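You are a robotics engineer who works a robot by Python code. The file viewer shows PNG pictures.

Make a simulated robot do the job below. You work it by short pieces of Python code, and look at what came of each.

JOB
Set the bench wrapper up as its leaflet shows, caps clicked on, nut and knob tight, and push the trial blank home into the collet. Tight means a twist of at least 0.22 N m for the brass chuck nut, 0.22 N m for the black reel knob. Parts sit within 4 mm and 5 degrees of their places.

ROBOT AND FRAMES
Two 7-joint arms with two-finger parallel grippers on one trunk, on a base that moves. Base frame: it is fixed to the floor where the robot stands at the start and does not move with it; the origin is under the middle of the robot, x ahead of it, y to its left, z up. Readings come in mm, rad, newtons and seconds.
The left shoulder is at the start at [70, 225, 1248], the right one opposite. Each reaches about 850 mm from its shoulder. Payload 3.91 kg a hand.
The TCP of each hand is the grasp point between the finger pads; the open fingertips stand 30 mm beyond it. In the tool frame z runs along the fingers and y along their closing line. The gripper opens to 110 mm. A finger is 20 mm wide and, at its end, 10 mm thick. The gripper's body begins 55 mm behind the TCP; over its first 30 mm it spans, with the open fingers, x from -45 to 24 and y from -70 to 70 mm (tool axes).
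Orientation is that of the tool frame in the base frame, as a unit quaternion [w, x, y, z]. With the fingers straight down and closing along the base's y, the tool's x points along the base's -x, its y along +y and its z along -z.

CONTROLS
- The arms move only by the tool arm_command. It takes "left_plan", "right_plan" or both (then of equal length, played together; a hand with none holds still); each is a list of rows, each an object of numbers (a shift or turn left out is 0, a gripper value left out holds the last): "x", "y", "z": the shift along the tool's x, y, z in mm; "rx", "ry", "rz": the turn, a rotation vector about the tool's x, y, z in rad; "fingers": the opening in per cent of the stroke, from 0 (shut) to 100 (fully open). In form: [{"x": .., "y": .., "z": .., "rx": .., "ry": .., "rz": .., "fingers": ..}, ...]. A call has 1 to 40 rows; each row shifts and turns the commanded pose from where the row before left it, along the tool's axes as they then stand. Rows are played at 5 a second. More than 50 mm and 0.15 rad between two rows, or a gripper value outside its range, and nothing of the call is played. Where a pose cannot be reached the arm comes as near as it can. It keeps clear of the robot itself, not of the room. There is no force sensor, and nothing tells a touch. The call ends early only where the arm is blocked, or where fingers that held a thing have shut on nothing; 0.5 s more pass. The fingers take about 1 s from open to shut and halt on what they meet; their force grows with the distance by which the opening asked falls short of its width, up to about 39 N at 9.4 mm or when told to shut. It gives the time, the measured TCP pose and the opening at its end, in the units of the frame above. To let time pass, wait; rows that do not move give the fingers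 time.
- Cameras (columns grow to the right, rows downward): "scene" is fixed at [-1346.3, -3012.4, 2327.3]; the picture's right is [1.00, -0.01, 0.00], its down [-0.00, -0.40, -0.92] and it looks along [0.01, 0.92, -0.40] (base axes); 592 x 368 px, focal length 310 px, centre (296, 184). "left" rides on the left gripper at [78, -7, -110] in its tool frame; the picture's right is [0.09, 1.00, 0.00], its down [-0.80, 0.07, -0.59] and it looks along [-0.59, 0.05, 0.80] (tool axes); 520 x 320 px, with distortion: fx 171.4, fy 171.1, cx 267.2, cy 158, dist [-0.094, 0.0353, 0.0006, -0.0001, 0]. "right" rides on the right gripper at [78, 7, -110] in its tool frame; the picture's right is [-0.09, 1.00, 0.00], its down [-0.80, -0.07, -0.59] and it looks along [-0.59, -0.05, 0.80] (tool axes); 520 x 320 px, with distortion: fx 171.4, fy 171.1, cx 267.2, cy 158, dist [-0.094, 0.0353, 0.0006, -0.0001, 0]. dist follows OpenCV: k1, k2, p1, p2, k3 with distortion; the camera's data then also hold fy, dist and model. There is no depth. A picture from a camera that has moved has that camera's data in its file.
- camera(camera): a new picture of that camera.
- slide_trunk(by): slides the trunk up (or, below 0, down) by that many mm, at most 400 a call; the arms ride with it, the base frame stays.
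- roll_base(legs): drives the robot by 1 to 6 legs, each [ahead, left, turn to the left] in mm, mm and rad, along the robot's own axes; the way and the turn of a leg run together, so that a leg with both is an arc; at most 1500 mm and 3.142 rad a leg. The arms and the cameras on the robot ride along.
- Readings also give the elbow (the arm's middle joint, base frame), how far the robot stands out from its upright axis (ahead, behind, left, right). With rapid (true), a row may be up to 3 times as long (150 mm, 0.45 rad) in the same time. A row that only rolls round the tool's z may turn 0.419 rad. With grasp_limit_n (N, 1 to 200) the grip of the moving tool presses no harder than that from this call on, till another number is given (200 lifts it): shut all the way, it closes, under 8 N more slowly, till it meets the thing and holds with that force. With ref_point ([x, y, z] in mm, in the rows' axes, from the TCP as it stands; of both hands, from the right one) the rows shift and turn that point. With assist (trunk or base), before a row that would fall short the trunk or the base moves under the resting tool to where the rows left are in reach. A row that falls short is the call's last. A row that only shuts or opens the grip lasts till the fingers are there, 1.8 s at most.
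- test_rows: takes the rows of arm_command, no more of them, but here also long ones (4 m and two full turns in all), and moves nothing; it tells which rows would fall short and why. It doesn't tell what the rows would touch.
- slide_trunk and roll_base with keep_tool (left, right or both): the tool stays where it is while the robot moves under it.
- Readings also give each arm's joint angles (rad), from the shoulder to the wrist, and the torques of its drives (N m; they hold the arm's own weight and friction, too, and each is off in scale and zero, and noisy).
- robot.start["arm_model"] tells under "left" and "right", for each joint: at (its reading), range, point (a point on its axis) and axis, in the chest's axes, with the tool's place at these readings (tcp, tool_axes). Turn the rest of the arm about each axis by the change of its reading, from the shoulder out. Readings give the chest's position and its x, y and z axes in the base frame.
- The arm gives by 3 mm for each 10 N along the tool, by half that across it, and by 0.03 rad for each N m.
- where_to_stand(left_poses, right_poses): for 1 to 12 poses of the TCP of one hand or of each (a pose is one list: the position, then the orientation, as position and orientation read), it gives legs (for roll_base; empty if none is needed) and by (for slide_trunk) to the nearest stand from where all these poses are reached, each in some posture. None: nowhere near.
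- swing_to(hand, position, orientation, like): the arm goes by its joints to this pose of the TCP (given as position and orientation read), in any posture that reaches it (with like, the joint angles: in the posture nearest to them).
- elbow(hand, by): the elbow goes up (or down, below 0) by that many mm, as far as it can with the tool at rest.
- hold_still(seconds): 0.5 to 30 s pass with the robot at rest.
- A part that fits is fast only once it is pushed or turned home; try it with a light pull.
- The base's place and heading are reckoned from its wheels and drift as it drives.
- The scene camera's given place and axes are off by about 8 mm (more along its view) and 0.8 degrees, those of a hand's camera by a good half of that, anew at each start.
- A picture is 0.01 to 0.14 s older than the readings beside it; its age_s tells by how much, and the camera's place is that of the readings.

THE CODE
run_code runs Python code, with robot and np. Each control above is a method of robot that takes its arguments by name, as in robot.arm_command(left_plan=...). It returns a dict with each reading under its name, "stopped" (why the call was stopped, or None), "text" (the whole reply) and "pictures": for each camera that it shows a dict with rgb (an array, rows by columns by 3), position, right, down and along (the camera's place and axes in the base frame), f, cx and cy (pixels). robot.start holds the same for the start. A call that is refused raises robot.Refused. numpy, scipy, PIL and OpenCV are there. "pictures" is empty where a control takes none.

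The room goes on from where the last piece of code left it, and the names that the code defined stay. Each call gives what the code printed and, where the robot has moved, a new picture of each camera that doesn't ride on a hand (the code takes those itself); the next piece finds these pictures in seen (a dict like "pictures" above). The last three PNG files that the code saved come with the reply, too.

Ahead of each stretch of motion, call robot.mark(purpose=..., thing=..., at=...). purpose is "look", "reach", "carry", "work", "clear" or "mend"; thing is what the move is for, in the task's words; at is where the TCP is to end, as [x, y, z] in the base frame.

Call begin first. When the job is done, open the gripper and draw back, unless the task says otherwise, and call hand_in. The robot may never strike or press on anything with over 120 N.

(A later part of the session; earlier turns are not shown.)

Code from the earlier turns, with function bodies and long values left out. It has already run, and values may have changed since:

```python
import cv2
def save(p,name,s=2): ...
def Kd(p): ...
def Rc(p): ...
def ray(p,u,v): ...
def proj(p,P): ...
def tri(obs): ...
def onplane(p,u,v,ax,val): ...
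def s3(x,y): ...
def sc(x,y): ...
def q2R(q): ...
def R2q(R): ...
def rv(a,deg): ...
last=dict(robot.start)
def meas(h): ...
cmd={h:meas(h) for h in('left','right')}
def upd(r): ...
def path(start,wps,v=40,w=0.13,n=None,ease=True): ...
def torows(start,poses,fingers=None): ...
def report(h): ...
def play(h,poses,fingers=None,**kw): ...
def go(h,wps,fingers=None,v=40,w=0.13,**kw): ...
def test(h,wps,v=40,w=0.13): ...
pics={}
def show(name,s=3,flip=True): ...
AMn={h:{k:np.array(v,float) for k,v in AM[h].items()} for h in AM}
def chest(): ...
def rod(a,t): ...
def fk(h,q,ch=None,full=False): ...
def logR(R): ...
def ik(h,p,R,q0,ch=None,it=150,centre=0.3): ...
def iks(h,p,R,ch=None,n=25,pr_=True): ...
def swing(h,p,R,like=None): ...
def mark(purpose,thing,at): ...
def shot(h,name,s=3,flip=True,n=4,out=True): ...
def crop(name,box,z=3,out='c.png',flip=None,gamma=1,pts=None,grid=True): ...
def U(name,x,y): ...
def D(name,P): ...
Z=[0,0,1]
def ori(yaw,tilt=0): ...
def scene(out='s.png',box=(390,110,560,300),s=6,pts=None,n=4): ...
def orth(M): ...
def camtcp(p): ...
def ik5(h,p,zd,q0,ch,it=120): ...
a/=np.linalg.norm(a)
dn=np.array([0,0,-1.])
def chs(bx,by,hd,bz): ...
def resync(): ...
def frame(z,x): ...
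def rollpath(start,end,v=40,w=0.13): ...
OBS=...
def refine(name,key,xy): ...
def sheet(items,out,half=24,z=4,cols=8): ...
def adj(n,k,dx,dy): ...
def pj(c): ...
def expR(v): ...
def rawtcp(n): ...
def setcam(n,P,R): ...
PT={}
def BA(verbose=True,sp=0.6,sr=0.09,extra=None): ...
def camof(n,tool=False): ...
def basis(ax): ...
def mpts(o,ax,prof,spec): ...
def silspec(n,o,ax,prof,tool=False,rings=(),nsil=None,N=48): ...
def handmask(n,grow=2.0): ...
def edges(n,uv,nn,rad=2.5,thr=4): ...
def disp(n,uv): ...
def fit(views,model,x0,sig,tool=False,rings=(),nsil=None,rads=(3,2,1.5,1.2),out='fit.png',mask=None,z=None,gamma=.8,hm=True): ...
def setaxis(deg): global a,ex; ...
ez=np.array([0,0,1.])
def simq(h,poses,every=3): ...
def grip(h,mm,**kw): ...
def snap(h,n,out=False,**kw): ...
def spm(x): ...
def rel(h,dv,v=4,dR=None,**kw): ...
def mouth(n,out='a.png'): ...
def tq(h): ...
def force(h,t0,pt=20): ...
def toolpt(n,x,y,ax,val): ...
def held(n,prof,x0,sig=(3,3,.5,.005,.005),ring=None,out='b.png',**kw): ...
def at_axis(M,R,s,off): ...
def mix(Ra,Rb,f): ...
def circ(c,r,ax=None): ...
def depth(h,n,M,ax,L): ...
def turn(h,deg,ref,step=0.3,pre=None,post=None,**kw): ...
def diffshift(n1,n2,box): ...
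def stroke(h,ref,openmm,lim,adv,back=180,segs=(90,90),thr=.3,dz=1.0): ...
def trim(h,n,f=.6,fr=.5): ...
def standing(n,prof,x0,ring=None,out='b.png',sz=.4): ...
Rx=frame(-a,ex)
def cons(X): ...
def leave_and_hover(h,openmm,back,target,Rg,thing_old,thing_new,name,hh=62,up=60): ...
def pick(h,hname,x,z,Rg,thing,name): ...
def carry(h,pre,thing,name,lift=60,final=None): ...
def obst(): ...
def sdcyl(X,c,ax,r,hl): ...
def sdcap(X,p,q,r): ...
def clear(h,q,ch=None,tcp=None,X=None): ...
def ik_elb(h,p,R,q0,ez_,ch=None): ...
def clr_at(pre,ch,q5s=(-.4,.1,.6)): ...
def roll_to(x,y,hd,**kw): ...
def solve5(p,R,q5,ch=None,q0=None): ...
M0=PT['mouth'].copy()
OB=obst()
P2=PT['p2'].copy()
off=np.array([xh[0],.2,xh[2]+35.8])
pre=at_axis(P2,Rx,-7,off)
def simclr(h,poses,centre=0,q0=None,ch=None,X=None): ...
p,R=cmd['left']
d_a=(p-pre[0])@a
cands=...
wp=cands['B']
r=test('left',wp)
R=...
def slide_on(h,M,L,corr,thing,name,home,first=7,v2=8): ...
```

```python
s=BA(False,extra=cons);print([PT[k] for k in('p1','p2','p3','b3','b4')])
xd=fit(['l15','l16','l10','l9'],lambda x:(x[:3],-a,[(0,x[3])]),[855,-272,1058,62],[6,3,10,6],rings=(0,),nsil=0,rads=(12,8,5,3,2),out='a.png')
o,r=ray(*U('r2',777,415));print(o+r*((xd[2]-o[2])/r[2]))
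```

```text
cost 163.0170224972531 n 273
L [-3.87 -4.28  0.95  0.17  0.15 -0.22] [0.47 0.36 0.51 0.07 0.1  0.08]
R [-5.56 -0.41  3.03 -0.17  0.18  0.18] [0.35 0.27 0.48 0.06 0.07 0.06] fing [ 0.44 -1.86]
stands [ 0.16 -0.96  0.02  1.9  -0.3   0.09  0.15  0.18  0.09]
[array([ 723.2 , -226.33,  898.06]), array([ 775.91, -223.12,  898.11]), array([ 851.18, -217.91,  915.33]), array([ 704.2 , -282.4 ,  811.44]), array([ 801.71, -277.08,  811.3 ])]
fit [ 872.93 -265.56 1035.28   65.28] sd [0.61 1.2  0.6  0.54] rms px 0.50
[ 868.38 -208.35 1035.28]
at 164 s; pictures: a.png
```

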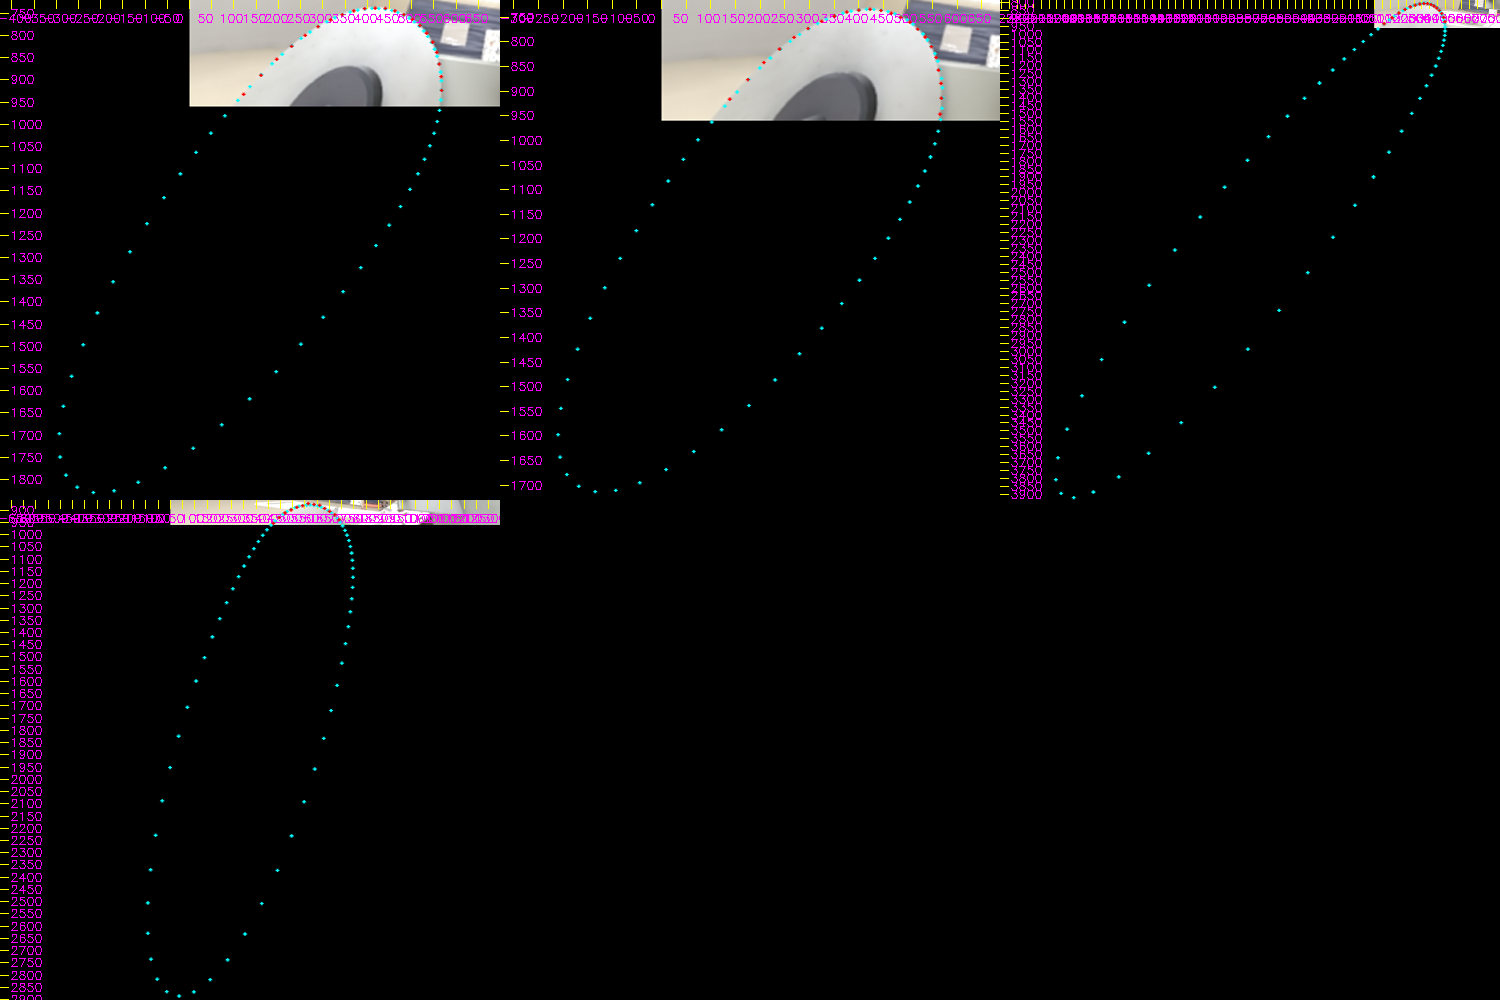

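```python
PT['p4']=np.array([869.3,-208.3,1035.3])
def cylpts(o,ax,r,s0,s1,caps=True):
    ax=np.array(ax,float);_,u,v=basis(ax);O=[]
    for s_ in np.linspace(s0,s1,max(2,int(abs(s1-s0)/6)+1)):
        for r_ in (np.arange(r,0,-8) if caps and s_ in(s0,s1) else [r]):
            t=np.linspace(0,2*np.pi,max(6,int(r_*1.2)),endpoint=False);O.append(o+s_*ax+r_*(np.cos(t)[:,None]*u+np.sin(t)[:,None]*v))
    return np.vstack(O)
def gridpts(o,u,nu,v,nv,st=10): return np.array([o+x*u+y*v for x in np.linspace(0,nu,int(abs(nu)/st)+2) for y in np.linspace(0,nv,int(abs(nv)/st)+2)])
state={'w1':'on','w2':'on','orange':'table','cap1':'table','cap2':'table','cap3':'table','knob':'table','flange':'table','reel':'table','blank':'table'};capon=set()
PT['reel']=np.array([578.5,524.5,826])
def world(skip=()):
    global M0,OB
    M0=PT['mouth'].copy();OB=obst();W={'head':OB}
    for k in('p1','p2','p3','p4'):W[k]=cylpts(PT[k],-a,5,0,56)
    for k in capon:W['c'+k]=cylpts(PT[k],-a,11.5,-4,15)
    W['bracket']=gridpts(PT['b3'],ex,98,ez,98);W['post']=gridpts(np.r_[(PT['p3']-56*a-22*ex)[:2],811],ex,70,ez,224)
    W['disc']=np.vstack([cylpts(PT['p4'],-a,65,57,62),cylpts(PT['p4'],-a,23,37,57)])
    W['plate']=gridpts(PT['b3']-12*ex-90*a,ex,230,a,590,15)
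    for k,p_,r_ in(('w1','p1',25),('w2','p2',25),('orange','p3',20)):W[k]=cylpts(PT[p_],-a,r_,15,51) if state[k]=='on' else cylpts(PT[k],dn,r_,0,36)
    for k in('cap1','cap2','cap3'):
        if state[k]=='table':W[k]=cylpts(PT[k],dn,11.5,-9,9)
    W['knob']=cylpts(PT['knob'],dn,23,0,17) if state['knob']=='table' else cylpts(PT['p4'],-a,23,-4,15)
    W['flange']=np.vstack([cylpts(PT['flange'],dn,16,0,18),cylpts(PT['flange'],dn,65,18,22)] if state['flange']=='table' else [cylpts(PT['p4'],-a,16,14,32),cylpts(PT['p4'],-a,65,32,36)])
    W['reel']=cylpts(PT['reel'],dn,50,0,18) if state['reel']=='table' else cylpts(PT['p4'],-a,50,38,57)
    d=PT['bl_r']-PT['bl_l'];W['blank']=cylpts(PT['bl_l'],d/np.linalg.norm(d),6.5,0,np.linalg.norm(d)) if state['blank']=='table' else cylpts(M0,-a,6.5,0,480)
    return {k:v for k,v in W.items() if k not in skip}
def sdbox(Y,lo,hi):
    lo=np.array(lo,float);hi=np.array(hi,float);q=np.abs(Y-(lo+hi)/2)-(hi-lo)/2;return np.minimum(q.max(1),0)+np.linalg.norm(np.maximum(q,0),axis=1)
def check(h,poses,opening,heldc=None,skip=(),ch=None,q0=None,sub=2):
    W=world(skip);names=np.concatenate([[k]*len(v) for k,v in W.items()]);X=np.vstack(list(W.values()))
    pp=[];prev=cmd[h] if q0 is None else poses[0]
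    for x in poses:
        for j in range(1,sub+1):pp.append((prev[0]+(x[0]-prev[0])*j/sub,mix(prev[1],x[1],j/sub)))
        prev=x
    c0,Q=simclr(h,pp,0,q0,ch,X);c1,Q1=simclr(h,pp,.05,q0,ch,X);o=opening/2;best={}
    for i,(p,R) in enumerate(pp):
        Y=(X-p)@R;Ya=Y.copy();Ya[:,1]=np.abs(Ya[:,1])
        d={'finger':np.minimum(sdbox(Ya,[-10,o,-55],[10,o+10,30]),sdbox(Ya,[-12,o,-55],[12,o+20,6])),'body':sdbox(Y,[-45,-57,-135],[26,57,-55]),'cam':sdbox(Y,[20,-28,-145],[110,28,-92])}
        for j,(r_,z0,z1) in enumerate(heldc or []):
            q=np.c_[np.hypot(Y[:,0],Y[:,1])-r_,np.abs(Y[:,2]-(z0+z1)/2)-(z1-z0)/2];d['held%d'%j]=np.minimum(q.max(1),0)+np.linalg.norm(np.maximum(q,0),axis=1)
        for k,v in d.items():
            if k not in best or v.min()<best[k][0]:best[k]=(round(float(v.min()),1),str(names[v.argmin()]),i)
    lo,hi=AMn[h]['range'].T
    print('  check: arm',c0.min(),'@',c0.argmin(),c1.min(),'@',c1.argmin(),'of',len(pp),best,'q end',Q[-1],'margin %.2f'%np.minimum(Q1-lo,hi-Q1).min())
    return min(c0.min(),c1.min()),min(v[0] for v in best.values())
def safe_go(h,wp,opening,heldc=None,skip=(),v=35,w=.135,amin=6,hmin=3,before=None,**kw):
    poses=path(cmd[h],wp,v,w);ca,chd=check(h,poses,opening,heldc,skip)
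    r=robot.test_rows(**{h+'_plan':torows(cmd[h],poses)})
    if 'every row' not in r['text'] or ca<amin or chd<hmin: print('NOT MOVED',r['text']);return False
    if before:before()
    r=play(h,poses,**kw);return not r['stopped']
p,R=cmd['left'];Rg=frame(dn,[1,-.3,0]);O0=PT['orange'].copy()
w1=p+52*a
wp=[(w1,R),(w1+2*a-70*ex+25*ez,mix(R,Rg,.1)),(np.array([620,-240,950.]),mix(R,Rg,.55)),(O0+62*ez,Rg)]
def rel_then(h,mm,old,new,at):
    def f():
        mark('clear',old,cmd[h][0]-50*cmd[h][1][:,2]);grip(h,mm,grasp_limit_n=200);mark('reach',new,at)
    return f
op_=[(0,18.4),(1.5,19.9),(34.3,19.9),(35.8,18.4)]
if safe_go('left',wp,66,before=rel_then('left',66,'second white roller','orange roller',O0)):
    snap('left','l19',out=True);x=standing('l19',op_,O0,10.8)
```

```text
check: arm 16.0 @ 4 18.0 @ 4 of 32 {'finger': (6.8, 'w2', 1), 'body': (30.9, 'plate', 0), 'cam': (59.9, 'plate', 0)} q end [ 1.33  0.81 -1.59  2.01 -1.47 -0.23 -0.07] margin 0.00
left pos [ 777.3 -241.4  897.5] err [-0.09 -1.04 -1.85] rot err deg [0.15 0.25 0.1 ] open 66.1 stopped None t 165.3
   q [ 0.52  1.13 -1.44  1.01  1.04  1.01  0.12] tq [ 9.79 11.29  6.18 -0.36  1.77 -0.04  0.03]
left pos [ 545.7 -369.5  896.3] err [-0.73 -3.64 -0.67] rot err deg [ 0.08 -0.24  0.15] open 66.1 stopped None t 169.2
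   q [ 1.32  0.82 -1.59  2.02 -1.46 -0.25 -0.07] tq [13.77  0.64  7.94  1.45 -0.04  0.08  0.03]
l19 tcp [ 546.57 -369.16  895.78] off [ 0.15 -3.3  -1.19] [ 0.08 -0.22  0.14]
fit [ 545.26 -365.38  835.09   10.8 ] sd [0.18 0.08 0.38 0.09] rms px 0.15
at 169 s; pictures: scene, l19.png, b.png
```

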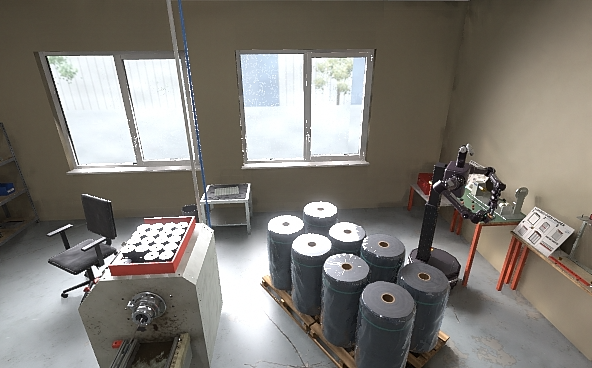

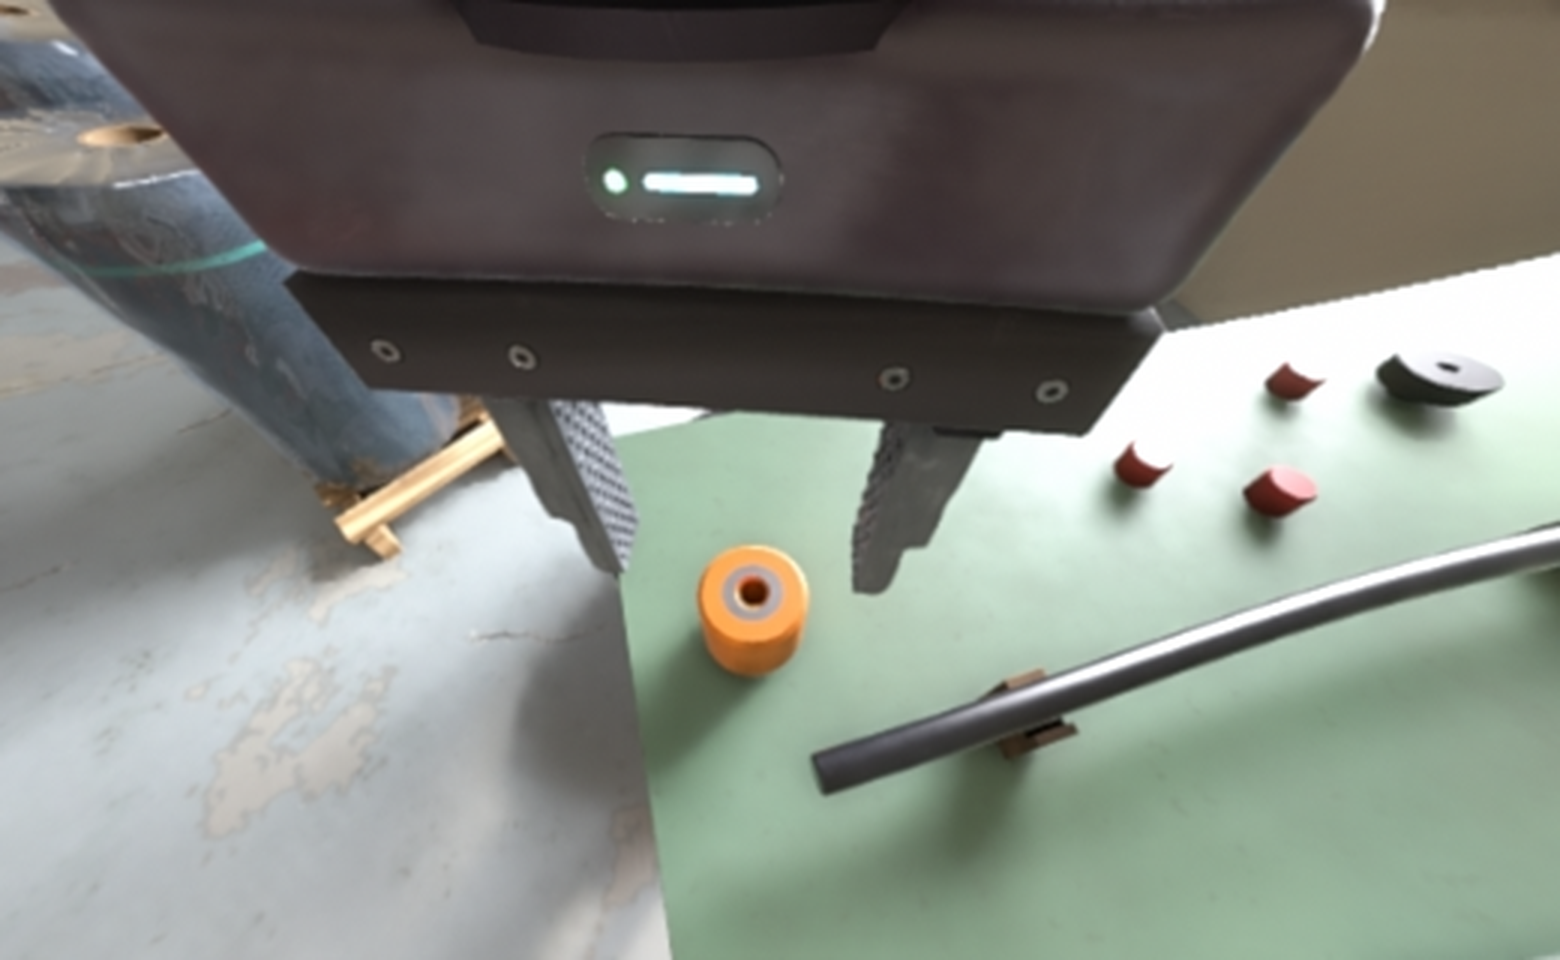

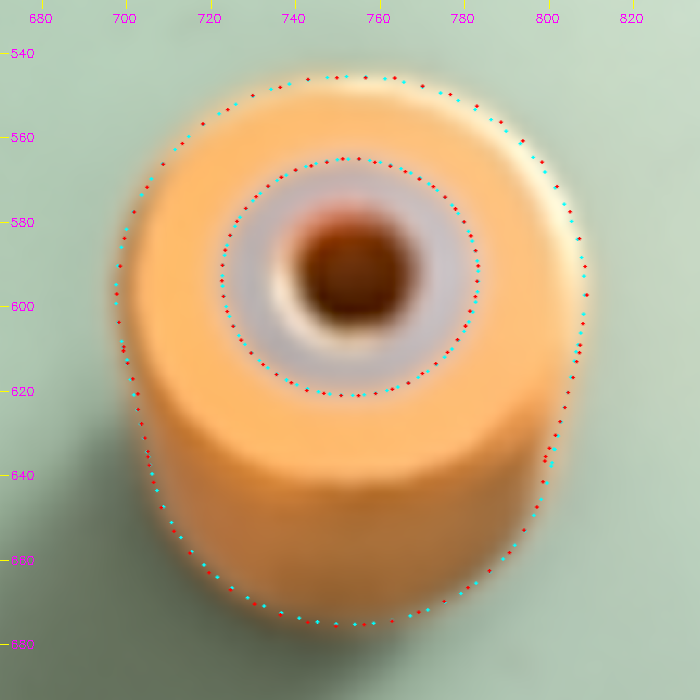

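```python
OBS['l19']={'orange':(753.2,592.8,.3),'knob':(1448,367),'bl_r':(817,776,.7)}
pick('left','l19',x,835.3,Rg,'orange roller','l20')
xh=held('l20',op_,[0,0,0.3,0,0],sig=(3,3,.4,.005,.005),ring=10.8,out='a.png')
P3=PT['p3'].copy();off=np.array([xh[0],.2,xh[2]+35.8])
R45=frame(-a,ex+ez)
pre=at_axis(P3,R45,-8,off);p0,R0=cmd['left']
wp=[(p0+[0,3,60],R0),(np.array([600,-240,945.]),mix(R0,R45,.35)),(np.array([690,-172,960.]),mix(R0,R45,.7)),(pre[0]-45*ex+22*ez+2*a,mix(R0,R45,.95)),pre]
if 38<last['left_opening']<41 and safe_go('left',wp,40,heldc=[(20,0,36)],skip=('orange',),v=32,w=.125,before=lambda:mark('carry','orange roller',pre[0]-59*a)):
    snap('left','l21',out=True)
    P,R=pics['l21']['est'];print('pin in tool',R.T@(P3-P),off)
    crop('l21',(560,420,1000,760),3,'b.png',gamma=1.2,pts=np.vstack([[PT[k] for k in('p1','p2','p3','b3','b4')],circ(P3-51*a,9)]));
```

```text
left pos [ 544.1 -367.7  835.4] err [-1.16 -2.32  0.1 ] rot err deg [-0.03 -0.23  0.15] open 66.1 stopped None t 171.0
   q [ 1.38  0.77 -1.87  1.94 -1.21 -0.28 -0.12] tq [14.    1.18  7.16  2.04  0.09 -0.1  -0.01]
left pos [ 544.3 -368.1  835.3] err [-0.96 -2.72  0.  ] rot err deg [-0.13 -0.1   0.02] open 39.2 stopped None t 172.4
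   q [ 1.38  0.77 -1.86  1.94 -1.21 -0.28 -0.12] tq [13.8   1.17  6.96  2.1   0.07  0.08  0.01]
l20 tcp [ 544.69 -368.04  834.98] off [-0.57 -2.66 -0.32] [-0.13 -0.05  0.07]
fit [-0.81  0.37 -0.16  0.01  0.   10.88] sd [0.33 0.09 0.45 0.01 0.   0.09] rms px 0.12
  check: arm -28.0 @ 30 -24.0 @ 30 of 36 {'finger': (14.7, 'p3', 33), 'body': (32.2, 'plate', 35), 'cam': (97.8, 'blank', 0), 'held0': (7.6, 'p3', 35)} q end [ 0.55  0.82 -0.92  0.33  0.91  1.63 -0.53] margin 0.01
NOT MOVED every row is in reach
at 172 s; pictures: scene, a.png
```

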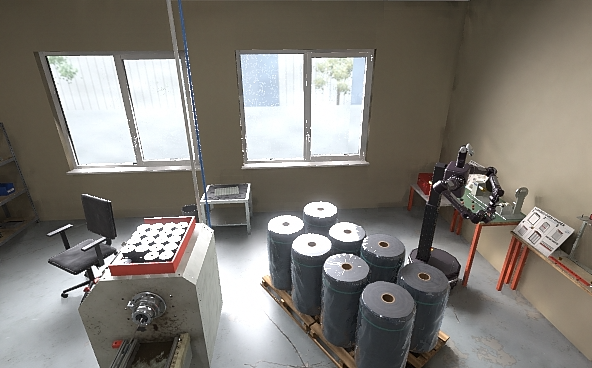

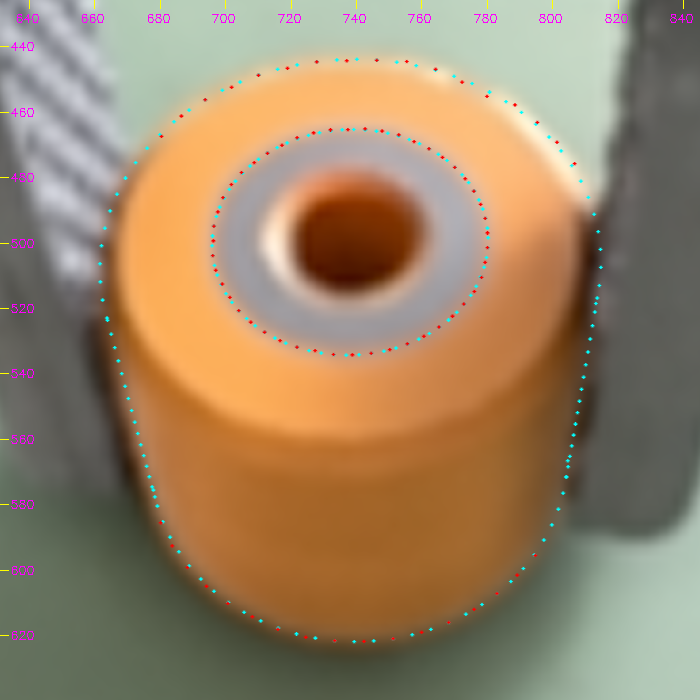

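```python
def carry_wp(p0,R0,pre,xl=660,dz=20,lift=55):
    R1=pre[1];wl=pre[0]-ex*(pre[0][0]-xl)+dz*ez+4*a;w1=p0+[0,0,lift]
    mid=(w1+wl)/2;mid[2]=max(mid[2]+20,925)
    return [(w1,R0),(mid,mix(R0,R1,.45)),(wl,R1),pre]
for xl in(620,660,700):
    for dz in(15,60):
        print(xl,dz);check('left',path(cmd['left'],carry_wp(p0,R0,pre,xl,dz),32,.125),40,[(20,0,36)],('orange',))
```

```text
620 15
  check: arm -1.0 @ 38 0.0 @ 39 of 46 {'finger': (14.4, 'p3', 43), 'body': (32.2, 'plate', 45), 'cam': (98.1, 'blank', 0), 'held0': (7.6, 'p3', 45)} q end [ 0.56  0.81 -0.92  0.31  0.92  1.64 -0.52] margin 0.02
620 60
  check: arm -11.0 @ 40 -10.0 @ 40 of 48 {'finger': (14.1, 'p3', 45), 'body': (32.2, 'plate', 47), 'cam': (97.9, 'blank', 0), 'held0': (7.6, 'p3', 47)} q end [ 0.56  0.81 -0.92  0.31  0.92  1.64 -0.52] margin 0.00
660 15
  check: arm -2.0 @ 36 -1.0 @ 36 of 44 {'finger': (14.4, 'p3', 41), 'body': (32.2, 'plate', 43), 'cam': (98.0, 'blank', 0), 'held0': (7.6, 'p3', 43)} q end [ 0.56  0.81 -0.92  0.31  0.92  1.64 -0.52] margin 0.01
660 60
  check: arm -14.0 @ 36 -13.0 @ 36 of 44 {'finger': (14.0, 'p3', 41), 'body': (32.2, 'plate', 43), 'cam': (98.1, 'blank', 0), 'held0': (7.6, 'p3', 43)} q end [ 0.56  0.81 -0.92  0.31  0.92  1.64 -0.52] margin 0.00
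700 15
  check: arm -3.0 @ 34 -2.0 @ 34 of 42 {'finger': (6.1, 'w1', 24), 'body': (32.2, 'plate', 41), 'cam': (96.1, 'w1', 10), 'held0': (7.1, 'w1', 26)} q end [ 0.56  0.81 -0.92  0.31  0.92  1.64 -0.52] margin 0.01
700 60
  check: arm -17.0 @ 34 -17.0 @ 34 of 42 {'finger': (14.1, 'p3', 39), 'body': (32.2, 'plate', 41), 'cam': (98.1, 'blank', 0), 'held0': (7.6, 'p3', 41)} q end [ 0.56  0.81 -0.92  0.31  0.92  1.64 -0.52] margin 0.00
at 172 s; pictures: none, as the robot has not moved
```

```python
def carry_wp(p0,R0,pre,xl=660,dz=0,lift=55,da=0):
    R1=pre[1];wl=pre[0]-ex*(pre[0][0]-xl)+dz*ez+da*a;w1=p0+[0,0,lift]
    mid=(w1+wl)/2;mid[2]=max(mid[2]+20,925)
    return [(w1,R0),(mid,mix(R0,R1,.45)),(wl,R1),pre]
for dz in(0,-15,-30):
    pp=path(cmd['left'],carry_wp(p0,R0,pre,640,dz),16,.125);c,Q=simclr('left',pp);print(dz,c[-12:],Q[-12:,4],Q[-12:,5])
for q,x_ in zip(Q[-7:],pp[-7:]):print(x_[0],fk('left',q,None,True)[2][3:6].ravel(),clear('left',q,tcp=x_[0]))
```

```text
0 [40. 29. 19. 11.  5.  3.  6. 17. 24. 31. 38. 40.] [1.47 1.47 1.47 1.47 1.47 1.47 1.47 1.42 1.29 1.15 1.   0.92] [0.75 0.77 0.8  0.84 0.9  0.99 1.12 1.32 1.44 1.53 1.61 1.64]
-15 [42. 31. 22. 14.  9.  6. 10. 20. 26. 32. 38. 40.] [1.47 1.47 1.47 1.47 1.47 1.47 1.47 1.4  1.27 1.14 1.   0.92] [0.76 0.79 0.82 0.87 0.93 1.02 1.16 1.34 1.45 1.54 1.61 1.64]
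-30 [45. 33. 24. 17. 12. 10. 15. 22. 27. 32. 38. 40.] [1.47 1.47 1.47 1.47 1.47 1.47 1.46 1.37 1.25 1.12 0.99 0.92] [0.79 0.82 0.85 0.9  0.97 1.06 1.21 1.37 1.46 1.54 1.61 1.63]
[ 763.85 -179.6   903.5 ] [ 524.43   29.26 1102.29  692.64   42.83  871.72  752.13   10.03  903.51] [16.32 10.45 34.3  35.4 ]
[ 779.36 -178.64  905.73] [ 521.79   14.3  1083.34  707.5    33.6   867.05  767.62   10.99  905.78] [20.24 14.86 34.3  35.96]
[ 794.88 -177.67  907.96] [ 521.2     2.92 1072.73  720.25   23.32  868.75  783.14   11.95  908.01] [26.76 21.57 35.37 39.26]
[ 810.4  -176.71  910.19] [ 524.4    -6.11 1069.29  732.59   16.95  874.96  798.66   12.92  910.23] [31.35 26.53 40.05 45.5 ]
[ 825.92 -175.75  912.42] [ 530.3   -17.56 1067.87  745.55   11.99  882.29  814.19   13.88  912.46] [36.5  32.27 48.32 53.88]
[ 841.44 -174.79  914.64] [ 538.43  -31.35 1068.58  758.87    7.84  891.07  829.71   14.84  914.69] [41.44 37.51 59.67 64.05]
[ 849.2  -174.3   915.76] [ 543.18  -38.85 1069.99  765.62    6.09  896.37  837.47   15.32  915.8 ] [43.84 39.89 66.2  69.64]
at 172 s; pictures: none, as the robot has not moved
```

```python
def over_wp(p0,R0,pre,dz=95,lift=55,xl=680):
    R1=pre[1];wl=pre[0]-ex*(pre[0][0]-xl)+(dz+10)*ez+10*a;w1=p0+[0,0,lift]
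    mid=(w1+wl)/2;mid[2]+=15
    return [(w1,R0),(mid,mix(R0,R1,.5)),(wl,R1),(pre[0]-45*ex+dz*ez+8*a,R1),(pre[0]-15*ex+45*ez+2*a,R1),pre]
for dz in(80,100,120):
    pp=path(cmd['left'],over_wp(p0,R0,pre,dz),32,.125);print(dz,len(pp));check('left',pp,40,[(20,0,36)],('orange',))
w=carry_wp(p0,R0,pre,650,-10);w.insert(3,(pre[0]-100*ex-18*ez-1*a,R45))
check('left',path(cmd['left'],w,32,.125),40,[(20,0,36)],('orange',));
```

```text
80 23
  check: arm -11.0 @ 45 -18.0 @ 38 of 46 {'finger': (14.4, 'p3', 43), 'body': (32.2, 'plate', 45), 'cam': (98.0, 'blank', 0), 'held0': (7.6, 'p3', 45)} q end [ 2.85  1.97 -2.57  1.12 -0.44  1.35 -1.77] margin 0.00
100 23
  check: arm -11.0 @ 45 -10.0 @ 45 of 46 {'finger': (14.4, 'p3', 43), 'body': (32.2, 'plate', 45), 'cam': (98.2, 'blank', 0), 'held0': (7.6, 'p3', 45)} q end [ 2.84  1.97 -2.57  1.12 -0.44  1.35 -1.76] margin 0.00
120 24
  check: arm -11.0 @ 47 -10.0 @ 47 of 48 {'finger': (14.4, 'p3', 45), 'body': (32.2, 'plate', 47), 'cam': (98.0, 'blank', 0), 'held0': (7.6, 'p3', 47)} q end [ 2.84  1.97 -2.57  1.12 -0.44  1.35 -1.77] margin 0.00
  check: arm 7.0 @ 37 12.0 @ 37 of 44 {'finger': (13.5, 'p2', 36), 'body': (15.6, 'plate', 35), 'cam': (81.5, 'plate', 35), 'held0': (7.2, 'p1', 35)} q end [ 0.55  0.82 -0.92  0.32  0.91  1.63 -0.52] margin 0.03
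at 172 s; pictures: none, as the robot has not moved
```

```python
w=carry_wp(p0,R0,pre,650,-10);w.insert(3,(pre[0]-100*ex-23*ez-1.5*a,R45))
if safe_go('left',w,40,heldc=[(20,0,36)],skip=('orange',),v=26,w=.125,before=lambda:mark('carry','orange roller',pre[0]-59*a)):
    snap('left','l21',out=True)
    P,R=pics['l21']['est'];print('pin in tool',R.T@(P3-P),off)
    crop('l21',(560,420,1000,760),3,'b.png',gamma=1.2,pts=np.vstack([[PT[k] for k in('p1','p2','p3','b3','b4')],circ(P3-51*a,9)[::3]]));
```

```text
check: arm 3.0 @ 40 10.0 @ 39 of 48 {'finger': (12.9, 'p1', 37), 'body': (11.0, 'plate', 37), 'cam': (77.5, 'plate', 37), 'held0': (6.8, 'p1', 37)} q end [ 0.55  0.82 -0.92  0.33  0.91  1.63 -0.53] margin 0.05
NOT MOVED every row is in reach
at 172 s; pictures: scene
```

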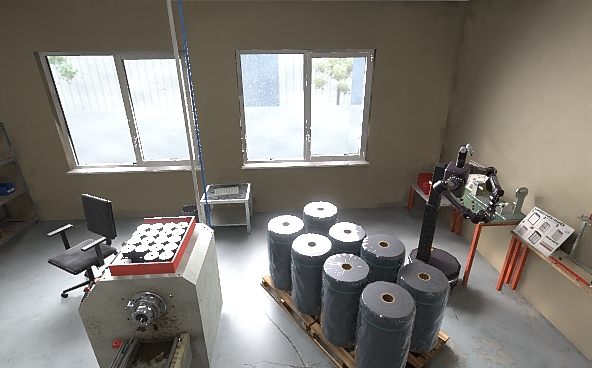

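```python
print('wall',onplane(*U('r37',100,466),2,0),onplane(*U('r37',480,452),2,0),onplane(*U('r37',720,444),2,0),'table corner',tri([U('r2',892,466),U('r3',1466,563)]))
for roll in(20,0,-25):
    Rr=frame(-a,np.cos(np.radians(roll))*ex+np.sin(np.radians(roll))*ez);pr_=at_axis(P3,Rr,-8,off)
    pp=path(cmd['left'],carry_wp(p0,R0,pr_,650,-5),26,.125);print(roll,simclr('left',pp)[1][-10:,4]);check('left',pp,40,[(20,0,36)],('orange',))
w=carry_wp(p0,R0,pre,650,0)
pp=path(cmd['left'],w[:3],26,.125);q=simclr('left',pp)[1][-1];print(q,fk('left',q,None,True)[2][3])
for q5 in(.8,.4,0,-.3):
    qq=solve5(*w[2],q5,q0=q);print(qq,fk('left',qq,None,True)[2][3]);check('left',path(w[2],[pre],20),40,[(20,0,36)],('orange',),q0=qq)
```

```text
wall [ 1033.89 -1245.83     0.  ] [ 995.36 -621.87    0.  ] [956.78  89.68   0.  ] table corner (array([ 972.23, -389.54,  804.5 ]), [2.7, 2.7])
20 [1.2  1.47 1.47 1.47 1.47 1.47 1.47 1.28 1.05 0.92]
  check: arm 4.0 @ 39 8.0 @ 39 of 48 {'finger': (14.1, 'p1', 35), 'body': (23.8, 'blank', 28), 'cam': (79.8, 'plate', 31), 'held0': (7.6, 'p3', 44)} q end [ 0.55  0.82 -0.92  0.32  0.91  1.64 -0.09] margin 0.08
0 [1.17 1.47 1.47 1.47 1.47 1.47 1.47 1.28 1.05 0.92]
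  check: arm 4.0 @ 39 8.0 @ 39 of 48 {'finger': (14.2, 'p2', 40), 'body': (21.3, 'blank', 30), 'cam': (67.0, 'w1', 14), 'held0': (7.6, 'p3', 45)} q end [ 0.55  0.82 -0.92  0.32  0.91  1.64  0.26] margin 0.08
-25 [1.21 1.47 1.47 1.47 1.47 1.47 1.47 1.28 1.05 0.92]
  check: arm 5.0 @ 41 8.0 @ 41 of 50 {'finger': (14.1, 'p1', 39), 'body': (34.4, 'blank', 31), 'cam': (26.8, 'plate', 33), 'held0': (7.6, 'p3', 47)} q end [ 0.55  0.82 -0.92  0.32  0.91  1.64  0.69] margin 0.09
[ 1.07  1.34 -2.51  1.43  1.46  0.72 -0.75] [ 538.39   63.3  1195.49]
[-0.74  1.36 -0.32  1.58  0.8   1.02 -1.1 ] [ 462.76  119.   1185.31]
  check: arm 14.0 @ 14 13.0 @ 16 of 22 {'finger': (13.9, 'p3', 18), 'body': (32.2, 'plate', 21), 'cam': (98.7, 'plate', 19), 'held0': (7.6, 'p3', 18)} q end [ 0.43  1.05 -0.85  0.72  0.11  1.44 -1.26] margin 0.46
[-0.92  1.23  0.04  1.63  0.4   1.08 -1.34] [ 427.74  131.65 1171.88]
  check: arm 15.0 @ 15 15.0 @ 15 of 22 {'finger': (13.9, 'p3', 18), 'body': (32.2, 'plate', 21), 'cam': (98.7, 'plate', 19), 'held0': (7.6, 'p3', 18)} q end [ 0.44  1.06 -0.82  0.72 -0.07  1.44 -1.41] margin 0.28
[-0.91  1.1   0.21  1.65  0.    1.1  -1.58] [ 399.93  134.57 1151.78]
  check: arm 17.0 @ 14 17.0 @ 14 of 22 {'finger': (13.9, 'p3', 18), 'body': (32.2, 'plate', 21), 'cam': (98.7, 'plate', 19), 'held0': (7.6, 'p3', 18)} q end [ 0.46  1.06 -0.82  0.71 -0.21  1.44 -1.53] margin 0.29
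[-0.85  1.01  0.29  1.64 -0.3   1.09 -1.77] [ 383.9   130.98 1132.12]
  check: arm 18.0 @ 13 18.0 @ 13 of 22 {'finger': (13.9, 'p3', 18), 'body': (32.2, 'plate', 21), 'cam': (98.7, 'plate', 19), 'held0': (7.6, 'p3', 18)} q end [ 0.49  1.05 -0.82  0.69 -0.32  1.45 -1.62] margin 0.34
at 172 s; pictures: none, as the robot has not moved
```

```python
_world=world
def world(skip=()):
    W=_world(skip);W['wall']=gridpts(np.array([987,-450,800.]),a,1100,ez,500,30)
    u=np.array([215,12,235.]);W['leaflet']=gridpts(np.array([722,240,800.]),a,450,u/np.linalg.norm(u),330,20);return W
def carry_wp2(p0,R0,pre,yaw,xl=700,dz=30,lift=55,yaw2=None):
    R1=pre[1];Ry=rv(Z,yaw)@R1;wl=pre[0]-ex*(pre[0][0]-xl)+dz*ez+10*a;w1=p0+[0,0,lift]
    mid=(w1+wl)/2;mid[2]=max(mid[2]+25,945);mid-=25*ex
    return [(w1,R0),(mid,mix(R0,Ry,.5)),(wl,Ry),pre]
for yaw in(25,45):
    for xl,dz in((700,30),(760,30),(760,60)):
        pp=path(cmd['left'],carry_wp2(p0,R0,pre,yaw,xl,dz),30,.125);print(yaw,xl,dz,len(pp),simclr('left',pp)[1][-10:,4]);check('left',pp,40,[(20,0,36)],('orange',))
```

```text
25 700 30 21 [0.31 0.5  0.74 1.14 1.3  1.4  1.47 1.47 1.17 0.92]
  check: arm -17.0 @ 36 -13.0 @ 37 of 42 {'finger': (16.0, 'p3', 39), 'body': (32.2, 'plate', 41), 'cam': (23.0, 'wall', 41), 'held0': (7.6, 'p3', 41)} q end [ 0.55  0.82 -0.92  0.32  0.92  1.63 -0.52] margin 0.01
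25 760 30 19 [-0.05  0.13  0.32  0.55  0.87  1.3   1.45  1.47  1.2   0.91]
  check: arm -24.0 @ 33 -19.0 @ 33 of 38 {'finger': (4.3, 'w1', 21), 'body': (32.2, 'plate', 37), 'cam': (23.0, 'wall', 37), 'held0': (-0.8, 'w1', 22)} q end [ 0.55  0.82 -0.92  0.32  0.92  1.64 -0.52] margin 0.00
25 760 60 19 [-0.11  0.05  0.23  0.42  0.68  1.1   1.38  1.47  1.22  0.92]
  check: arm -26.0 @ 33 -24.0 @ 33 of 38 {'finger': (14.7, 'w1', 22), 'body': (32.2, 'plate', 37), 'cam': (23.0, 'wall', 37), 'held0': (7.6, 'p3', 37)} q end [ 0.55  0.82 -0.92  0.33  0.91  1.63 -0.53] margin 0.00
45 700 30 22 [0.85 1.09 1.35 1.33 1.3  1.35 1.46 1.47 1.17 0.91]
  check: arm -20.0 @ 39 -9.0 @ 39 of 44 {'finger': (17.0, 'p3', 41), 'body': (32.2, 'plate', 43), 'cam': (23.0, 'wall', 43), 'held0': (7.6, 'p3', 43)} q end [ 0.55  0.82 -0.92  0.32  0.92  1.63 -0.52] margin 0.02
45 760 30 22 [0.74 0.97 1.23 1.26 1.28 1.36 1.47 1.47 1.12 0.91]
  check: arm -25.0 @ 38 -9.0 @ 38 of 44 {'finger': (9.3, 'w1', 22), 'body': (32.2, 'plate', 43), 'cam': (23.0, 'wall', 43), 'held0': (-0.5, 'w1', 23)} q end [ 0.55  0.82 -0.92  0.33  0.91  1.63 -0.53] margin 0.08
45 760 60 22 [0.61 0.82 1.07 1.12 1.19 1.31 1.47 1.47 1.15 0.91]
  check: arm -25.0 @ 38 -17.0 @ 39 of 44 {'finger': (17.0, 'p3', 40), 'body': (32.2, 'plate', 43), 'cam': (23.0, 'wall', 43), 'held0': (7.6, 'p3', 43)} q end [ 0.55  0.82 -0.92  0.32  0.91  1.63 -0.52] margin 0.06
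at 172 s; pictures: none, as the robot has not moved
```

```python
for dz in(0,-12,-22):
    print('dz',dz)
    for q5 in(1.465,1.3,1.1):
        q=np.array([1,1.3,-2.4,1.4,1.4,.7,-.7]);o=[]
        for dx in range(-170,-40,15):
            pp=pre[0]+dx*ex+dz*ez-1*a;q=solve5(pp,R45,q5,q0=q);o.append(clear('left',q,tcp=pp).min())
        print('  ',q5,np.round(o))
```

```text
dz 0
   1.465 [46. 34. 24. 16.  9.  4.  3.  9. 29.]
   1.3 [48. 39. 29. 22. 15. 10.  8.  9. 16.]
   1.1 [48. 41. 33. 25. 19. 15. 12. 10. 12.]
dz -12
   1.465 [48. 37. 27. 20. 14. 11. 12. 22. 36.]
   1.3 [48. 41. 31. 24. 18. 15. 13. 16. 25.]
   1.1 [47. 41. 34. 27. 21. 17. 15. 15. 18.]
dz -22
   1.465 [49. 39. 30. 23. 18. 16. 20. 34. 35.]
   1.3 [48. 42. 34. 26. 21. 18. 18. 22. 34.]
   1.1 [47. 41. 36. 28. 23. 19. 18. 18. 22.]
at 172 s; pictures: none, as the robot has not moved
```

```python
def ik(h,p,R,q0,ch=None,it=150,centre=0.3):
    lo,hi=AMn[h]['range'].T; q=np.clip(np.array(q0,float),lo,hi); mid=(lo+hi)/2;half=(hi-lo)/2
    for k in range(it):
        P,Rt,pts,axs=fk(h,q,ch,True)
        e=np.r_[(p-P)/300,cv2.Rodrigues(R@Rt.T)[0][:,0]];J0=np.vstack([np.cross(axs,P-pts).T/300,axs.T]);n=np.linalg.norm(e)
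        if n>0.3: e=e*0.3/n
        u=(q-mid)/half;g=-centre*u**5/half if k<it-8 else np.zeros(7);free=np.ones(7)
        for _ in range(3):
            J=J0*free;Ji=J.T@np.linalg.inv(J@J.T+1e-4*np.eye(6));dq=(Ji@e+(np.eye(7)-Ji@J)@g)*free
            bad=((q<=lo+1e-9)&(dq<0))|((q>=hi-1e-9)&(dq>0))
            if not bad.any():break
            free[bad]=0
        m=np.abs(dq).max()
        if m>0.3: dq*=0.3/m
        q=np.clip(q+dq,lo,hi)
        if m<2e-4 and n<1e-3: break
    P,Rt=fk(h,q,ch)
    return q,np.linalg.norm(P-p),np.linalg.norm(logR(R@Rt.T)),np.minimum(q-lo,hi-q).min()
w=carry_wp(p0,R0,pre,660,-8);w[3:3]=[(pre[0]-125*ex-18*ez-1*a,R45),(pre[0]-60*ex-18*ez-1*a,R45)]
if safe_go('left',w,40,heldc=[(20,0,36)],skip=('orange',),v=26,w=.125,amin=9,before=lambda:mark('carry','orange roller',pre[0]-59*a)):
    snap('left','l21',out=True)
    P,R=pics['l21']['est'];print('pin in tool',R.T@(P3-P),off)
    crop('l21',(560,420,1000,760),3,'b.png',gamma=1.2,pts=np.vstack([[PT[k] for k in('p1','p2','p3','b3','b4')],circ(P3-51*a,9)[::3]]));
```

```text
check: arm 2.0 @ 40 12.0 @ 39 of 48 {'finger': (13.5, 'p2', 38), 'body': (14.2, 'plate', 38), 'cam': (23.0, 'wall', 47), 'held0': (7.1, 'p1', 37)} q end [ 0.55  0.82 -0.92  0.33  0.91  1.63 -0.53] margin 0.05
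NOT MOVED every row is in reach
at 172 s; pictures: scene
```

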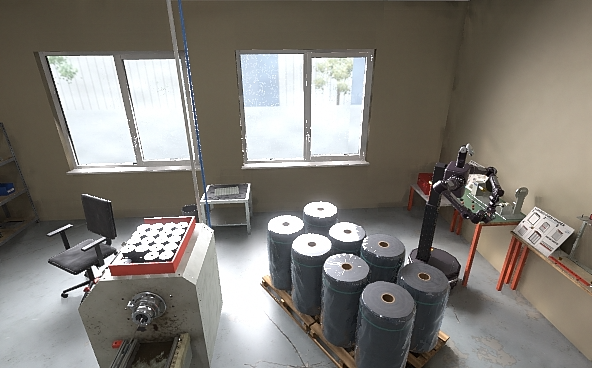

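```python
pp=path(cmd['left'],w,13,.0625);W=world(('orange',));c,Q=simclr('left',pp)
for q,x_ in zip(Q[-16:],pp[-16:]):
    d={k:clear('left',q,tcp=x_[0],X=v) for k,v in W.items()};k=min(d,key=lambda k:d[k].min())
    print(x_[0],q[3:6],fk('left',q,None,True)[2][4],k,d[k],d['head'].min().round())
```

```text
[ 664.78 -185.81  907.07] [1.34 1.47 0.74] [599.42  56.   902.2 ] blank [33.99 20.42 40.49 59.71] 56.0
[ 677.59 -185.22  905.07] [1.27 1.47 0.76] [611.6   55.65 897.71] blank [34.25 15.31 51.08 67.23] 48.0
[ 690.4  -184.62  903.08] [1.21 1.47 0.78] [623.72  55.04 893.04] blank [35.82 15.1  63.8  75.76] 40.0
[ 703.21 -184.03  901.08] [1.14 1.47 0.81] [635.75  54.08 888.12] blank [39.26 17.27 77.65 85.08] 32.0
[ 716.01 -183.44  899.08] [1.06 1.47 0.84] [647.68  52.64 882.87] blank [44.46 22.3  91.24 95.02] 25.0
[ 728.87 -182.77  897.76] [0.98 1.47 0.89] [659.59  50.65 877.9 ] head [30.51 19.83 35.29 36.31] 20.0
[ 741.82 -181.97  897.76] [0.89 1.47 0.95] [671.62  48.04 873.8 ] plate [29.64 15.64 33.6  50.34] 16.0
[ 754.77 -181.16  897.76] [0.8  1.47 1.02] [683.6   43.96 868.95] plate [24.71  8.74 32.44 50.38] 14.0
[ 767.72 -180.36  897.76] [0.69 1.46 1.14] [695.63  37.16 863.09] plate [19.07  3.18 31.52 50.44] 16.0
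[ 780.67 -179.56  897.76] [0.59 1.42 1.29] [706.83  26.8  859.23] plate [15.05  1.17 31.25 50.52] 22.0
[ 793.44 -178.7   898.98] [0.55 1.32 1.4 ] [716.71  20.   862.71] plate [18.77  7.3  33.27 51.81] 25.0
[ 805.83 -177.72  902.71] [0.52 1.24 1.46] [727.22  16.16 869.06] plate [24.84 14.3  37.64 55.4 ] 28.0
[ 818.22 -176.74  906.44] [0.48 1.15 1.51] [737.98  12.94 875.95] plate [31.84 22.01 41.71 59.05] 31.0
[ 830.61 -175.77  910.17] [0.42 1.06 1.56] [748.9   10.11 883.5 ] plate [39.24 30.03 46.6  62.73] 35.0
[ 843.   -174.79  913.9 ] [0.36 0.97 1.61] [759.93   7.6  891.96] head [41.77 37.85 61.04 65.23] 38.0
[ 849.2  -174.3   915.76] [0.33 0.91 1.63] [765.47   6.5  896.72] head [43.39 39.5  66.28 69.64] 40.0
at 172 s; pictures: none, as the robot has not moved
```

```python
def chz(dz): return (chest()[0]+[0,0,dz],chest()[1])
qn=np.array(last['left_joint angles'])
for dT in(20,50,80,110):
    st=(p0+[0,0,dT],R0)
    xe={20:0,50:-25,80:-50,110:-75}[dT];end=(pre[0]+xe*ex,R45)
    w=carry_wp(st[0],R0,end,660,10,lift=max(1,55-dT))
    pp=[st]+path(st,w,26,.125);c,Q=simclr('left',pp,0,qn,chz(dT));print(dT,Q[-9:,4],Q[-9:,1])
    check('left',pp,40,[(20,0,36)],('orange',),ch=chz(dT),q0=qn)
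for f in(.4,.55,.7):
    w=carry_wp(p0,R0,pre,660,10);pp=path(cmd['left'],w,26,.125);n=int(len(path(cmd['left'],w[:3],26,.125))*f);q=simclr('left',pp[:n+1])[1][-1];e=fk('left',q,None,True)[2][3][2]
    for de in(40,80):
        q2,er=ik_elb('left',*pp[n],q,e-de);print(f,de,pp[n][0],q,q2,er.round(1));check('left',pp[n:],40,[(20,0,36)],('orange',),q0=q2)
```

```text
20 [1.47 1.47 1.47 1.47 1.47 1.41 1.17 0.92 0.75] [1.31 1.29 1.24 1.18 1.07 0.91 0.86 0.79 0.76]
  check: arm 7.0 @ 39 10.0 @ 39 of 48 {'finger': (13.9, 'p3', 44), 'body': (32.2, 'plate', 47), 'cam': (23.0, 'wall', 47), 'held0': (7.6, 'p3', 45)} q end [ 0.58  0.77 -0.92  0.23  0.75  1.68 -0.7 ] margin 0.08
50 [1.2  1.47 1.47 1.47 1.47 1.41 1.19 0.95 0.8 ] [1.36 1.24 1.19 1.13 1.03 0.88 0.82 0.76 0.74]
  check: arm 18.0 @ 35 21.0 @ 36 of 44 {'finger': (14.0, 'p3', 43), 'body': (32.3, 'plate', 43), 'cam': (48.0, 'wall', 43), 'held0': (7.6, 'p3', 43)} q end [ 0.5   0.74 -0.89  0.25  0.79  1.67 -0.72] margin 0.07
80 [0.97 1.31 1.47 1.47 1.47 1.4  1.18 0.95 0.8 ] [1.39 1.25 1.13 1.07 0.96 0.82 0.78 0.73 0.7 ]
  check: arm 26.0 @ 31 28.0 @ 36 of 42 {'finger': (14.1, 'p1', 32), 'body': (32.6, 'plate', 40), 'cam': (72.9, 'wall', 41), 'held0': (8.1, 'p1', 34)} q end [ 0.43  0.71 -0.87  0.26  0.8   1.67 -0.78] margin 0.05
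110 [0.75 1.06 1.37 1.47 1.47 1.36 1.15 0.92 0.77] [1.41 1.29 1.15 0.99 0.88 0.77 0.73 0.68 0.66]
  check: arm 19.0 @ 31 29.0 @ 30 of 40 {'finger': (14.1, 'p1', 32), 'body': (32.4, 'plate', 39), 'cam': (97.9, 'wall', 39), 'held0': (8.1, 'p1', 33)} q end [ 0.38  0.67 -0.85  0.24  0.76  1.67 -0.87] margin 0.05
0.4 40 [ 586.76 -300.71  917.51] [ 1.4   1.55 -1.83  2.31 -0.71 -0.23 -0.8 ] [-0.3   1.42 -0.06  2.3  -0.86 -0.27 -0.86] 0.0
  check: arm 20.0 @ 28 20.0 @ 28 of 36 {'finger': (13.9, 'p3', 32), 'body': (32.2, 'plate', 35), 'cam': (23.0, 'wall', 35), 'held0': (7.6, 'p3', 32)} q end [ 0.54  1.04 -0.85  0.64 -0.49  1.46 -1.77] margin 0.21
0.4 80 [ 586.76 -300.71  917.51] [ 1.4   1.55 -1.83  2.31 -0.71 -0.23 -0.8 ] [-0.32  1.27  0.04  2.29 -1.   -0.31 -0.91] 0.0
  check: arm 20.0 @ 28 20.0 @ 28 of 36 {'finger': (13.9, 'p3', 32), 'body': (32.2, 'plate', 35), 'cam': (23.0, 'wall', 35), 'held0': (7.6, 'p3', 32)} q end [ 0.54  1.04 -0.84  0.64 -0.48  1.46 -1.77] margin 0.22
0.55 40 [ 613.25 -259.44  927.62] [ 1.32  1.84 -1.97  2.23 -0.26  0.15 -1.24] [ 1.78  1.93 -2.32  2.22 -0.44  0.13 -1.31] 0.0
  check: arm 0.0 @ 21 1.0 @ 21 of 30 {'finger': (13.9, 'p3', 26), 'body': (32.2, 'plate', 29), 'cam': (23.0, 'wall', 29), 'held0': (7.6, 'p3', 26)} q end [ 0.55  0.82 -0.92  0.32  0.92  1.64 -0.52] margin 0.01
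0.55 80 [ 613.25 -259.44  927.62] [ 1.32  1.84 -1.97  2.23 -0.26  0.15 -1.24] [ 2.05  2.04 -2.47  2.21 -0.62  0.1  -1.38] 0.0
  check: arm 0.0 @ 21 1.0 @ 21 of 30 {'finger': (13.9, 'p3', 26), 'body': (32.2, 'plate', 29), 'cam': (23.0, 'wall', 29), 'held0': (7.6, 'p3', 26)} q end [ 0.55  0.82 -0.92  0.32  0.92  1.64 -0.52] margin 0.00
0.7 40 [ 628.96 -234.95  927.  ] [ 1.3   1.85 -2.11  2.07  0.03  0.46 -1.35] [ 1.75  1.97 -2.4   2.07 -0.23  0.45 -1.46] 0.0
  check: arm 0.0 @ 17 1.0 @ 17 of 26 {'finger': (13.9, 'p3', 22), 'body': (32.2, 'plate', 25), 'cam': (23.0, 'wall', 25), 'held0': (7.6, 'p3', 22)} q end [ 0.55  0.82 -0.92  0.32  0.92  1.64 -0.52] margin 0.01
0.7 80 [ 628.96 -234.95  927.  ] [ 1.3   1.85 -2.11  2.07  0.03  0.46 -1.35] [ 2.    2.09 -2.51  2.06 -0.46  0.43 -1.56] 0.0
  check: arm 0.0 @ 17 1.0 @ 17 of 26 {'finger': (13.9, 'p3', 22), 'body': (32.2, 'plate', 25), 'cam': (23.0, 'wall', 25), 'held0': (7.6, 'p3', 22)} q end [ 0.55  0.82 -0.92  0.32  0.92  1.64 -0.52] margin 0.01
at 172 s; pictures: none, as the robot has not moved
```

```python
def trunk(by,keep=None):
    r=robot.slide_trunk(by=by,**({'keep_tool':keep} if keep else {}));upd(r)
    for h in cmd:
        if h!=keep:cmd[h]=(cmd[h][0]+[0,0,by],cmd[h][1])
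    report('left');print('   chest',last['chest position'])
    if r['stopped']:print(r['text'])
    return not r['stopped']
mark('carry','orange roller',pre[0]-59*a)
trunk(50)
p0,R0=cmd['left'];end=(pre[0]-28*ex,R45)
ok=safe_go('left',carry_wp(p0,R0,end,660,8,lift=8),40,heldc=[(20,0,36)],skip=('orange',),v=26,w=.125,amin=12)
if ok and trunk(-60,'left') and safe_go('left',[pre],40,heldc=[(20,0,36)],skip=('orange',),v=12,amin=12):
    snap('left','l21',out=True)
    P,R=pics['l21']['est'];print('pin in tool',R.T@(P3-P),off)
    crop('l21',(560,420,1000,760),3,'b.png',gamma=1.2,pts=np.vstack([[PT[k] for k in('p1','p2','p3','b3','b4')],circ(P3-51*a,9)[::3]]));
```

```text
left pos [ 546.  -367.8  884.7] err [ 0.74 -2.42 -0.6 ] rot err deg [-0.13 -0.1   0.02] open 39.2 stopped None t 173.6
   q [ 1.39  0.77 -1.87  1.94 -1.2  -0.28 -0.12] tq [14.81  1.24  7.6   2.1  -0.08  0.06  0.1 ]
   chest [140.0, -288.3, 1298.1]
  check: arm 19.0 @ 33 21.0 @ 34 of 42 {'finger': (14.1, 'p1', 30), 'body': (32.2, 'plate', 41), 'cam': (51.0, 'wall', 41), 'held0': (8.1, 'p1', 32)} q end [ 0.48  0.75 -0.88  0.27  0.83  1.66 -0.69] margin 0.08
left pos [ 822.1 -179.9  915.4] err [ 0.85 -3.86 -0.36] rot err deg [-0.07 -0.01  0.02] open 39.2 stopped None t 179.0
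   q [ 0.46  0.78 -0.9   0.34  0.81  1.61 -0.72] tq [10.93 12.7   3.77  0.51  1.28 -0.18  0.06]
left pos [ 821.6 -181.3  915.1] err [ 0.35 -5.26 -0.66] rot err deg [-0.1  -0.08  0.09] open 39.2 stopped None t 180.6
   q [ 0.42  0.99 -1.06  0.64  1.14  1.38 -0.39] tq [10.4  13.09  5.64 -0.48  1.27 -0.38 -0.02]
   chest [139.5, -286.5, 1237.8]
  check: arm 18.0 @ 0 17.0 @ 0 of 8 {'finger': (13.8, 'p3', 1), 'body': (32.2, 'plate', 7), 'cam': (23.0, 'wall', 7), 'held0': (7.6, 'p3', 1)} q end [ 0.52  0.89 -0.96  0.45  0.93  1.55 -0.51] margin 0.37
left pos [ 849.  -178.3  917.5] err [-0.2  -4.    1.74] rot err deg [-0.07 -0.01  0.02] open 39.2 stopped None t 181.8
   q [ 0.51  0.91 -0.97  0.48  0.96  1.52 -0.49] tq [11.42 13.13  4.41  0.66  1.34 -0.41  0.04]
l21 tcp [ 849.16 -178.78  917.77] off [-0.03 -4.48  2.01] [-0.14 -0.1  -0.  ]
pin in tool [-2.09 -1.51 39.17] [-0.81  0.2  35.64]
at 182 s; pictures: scene, l21.png, b.png
```

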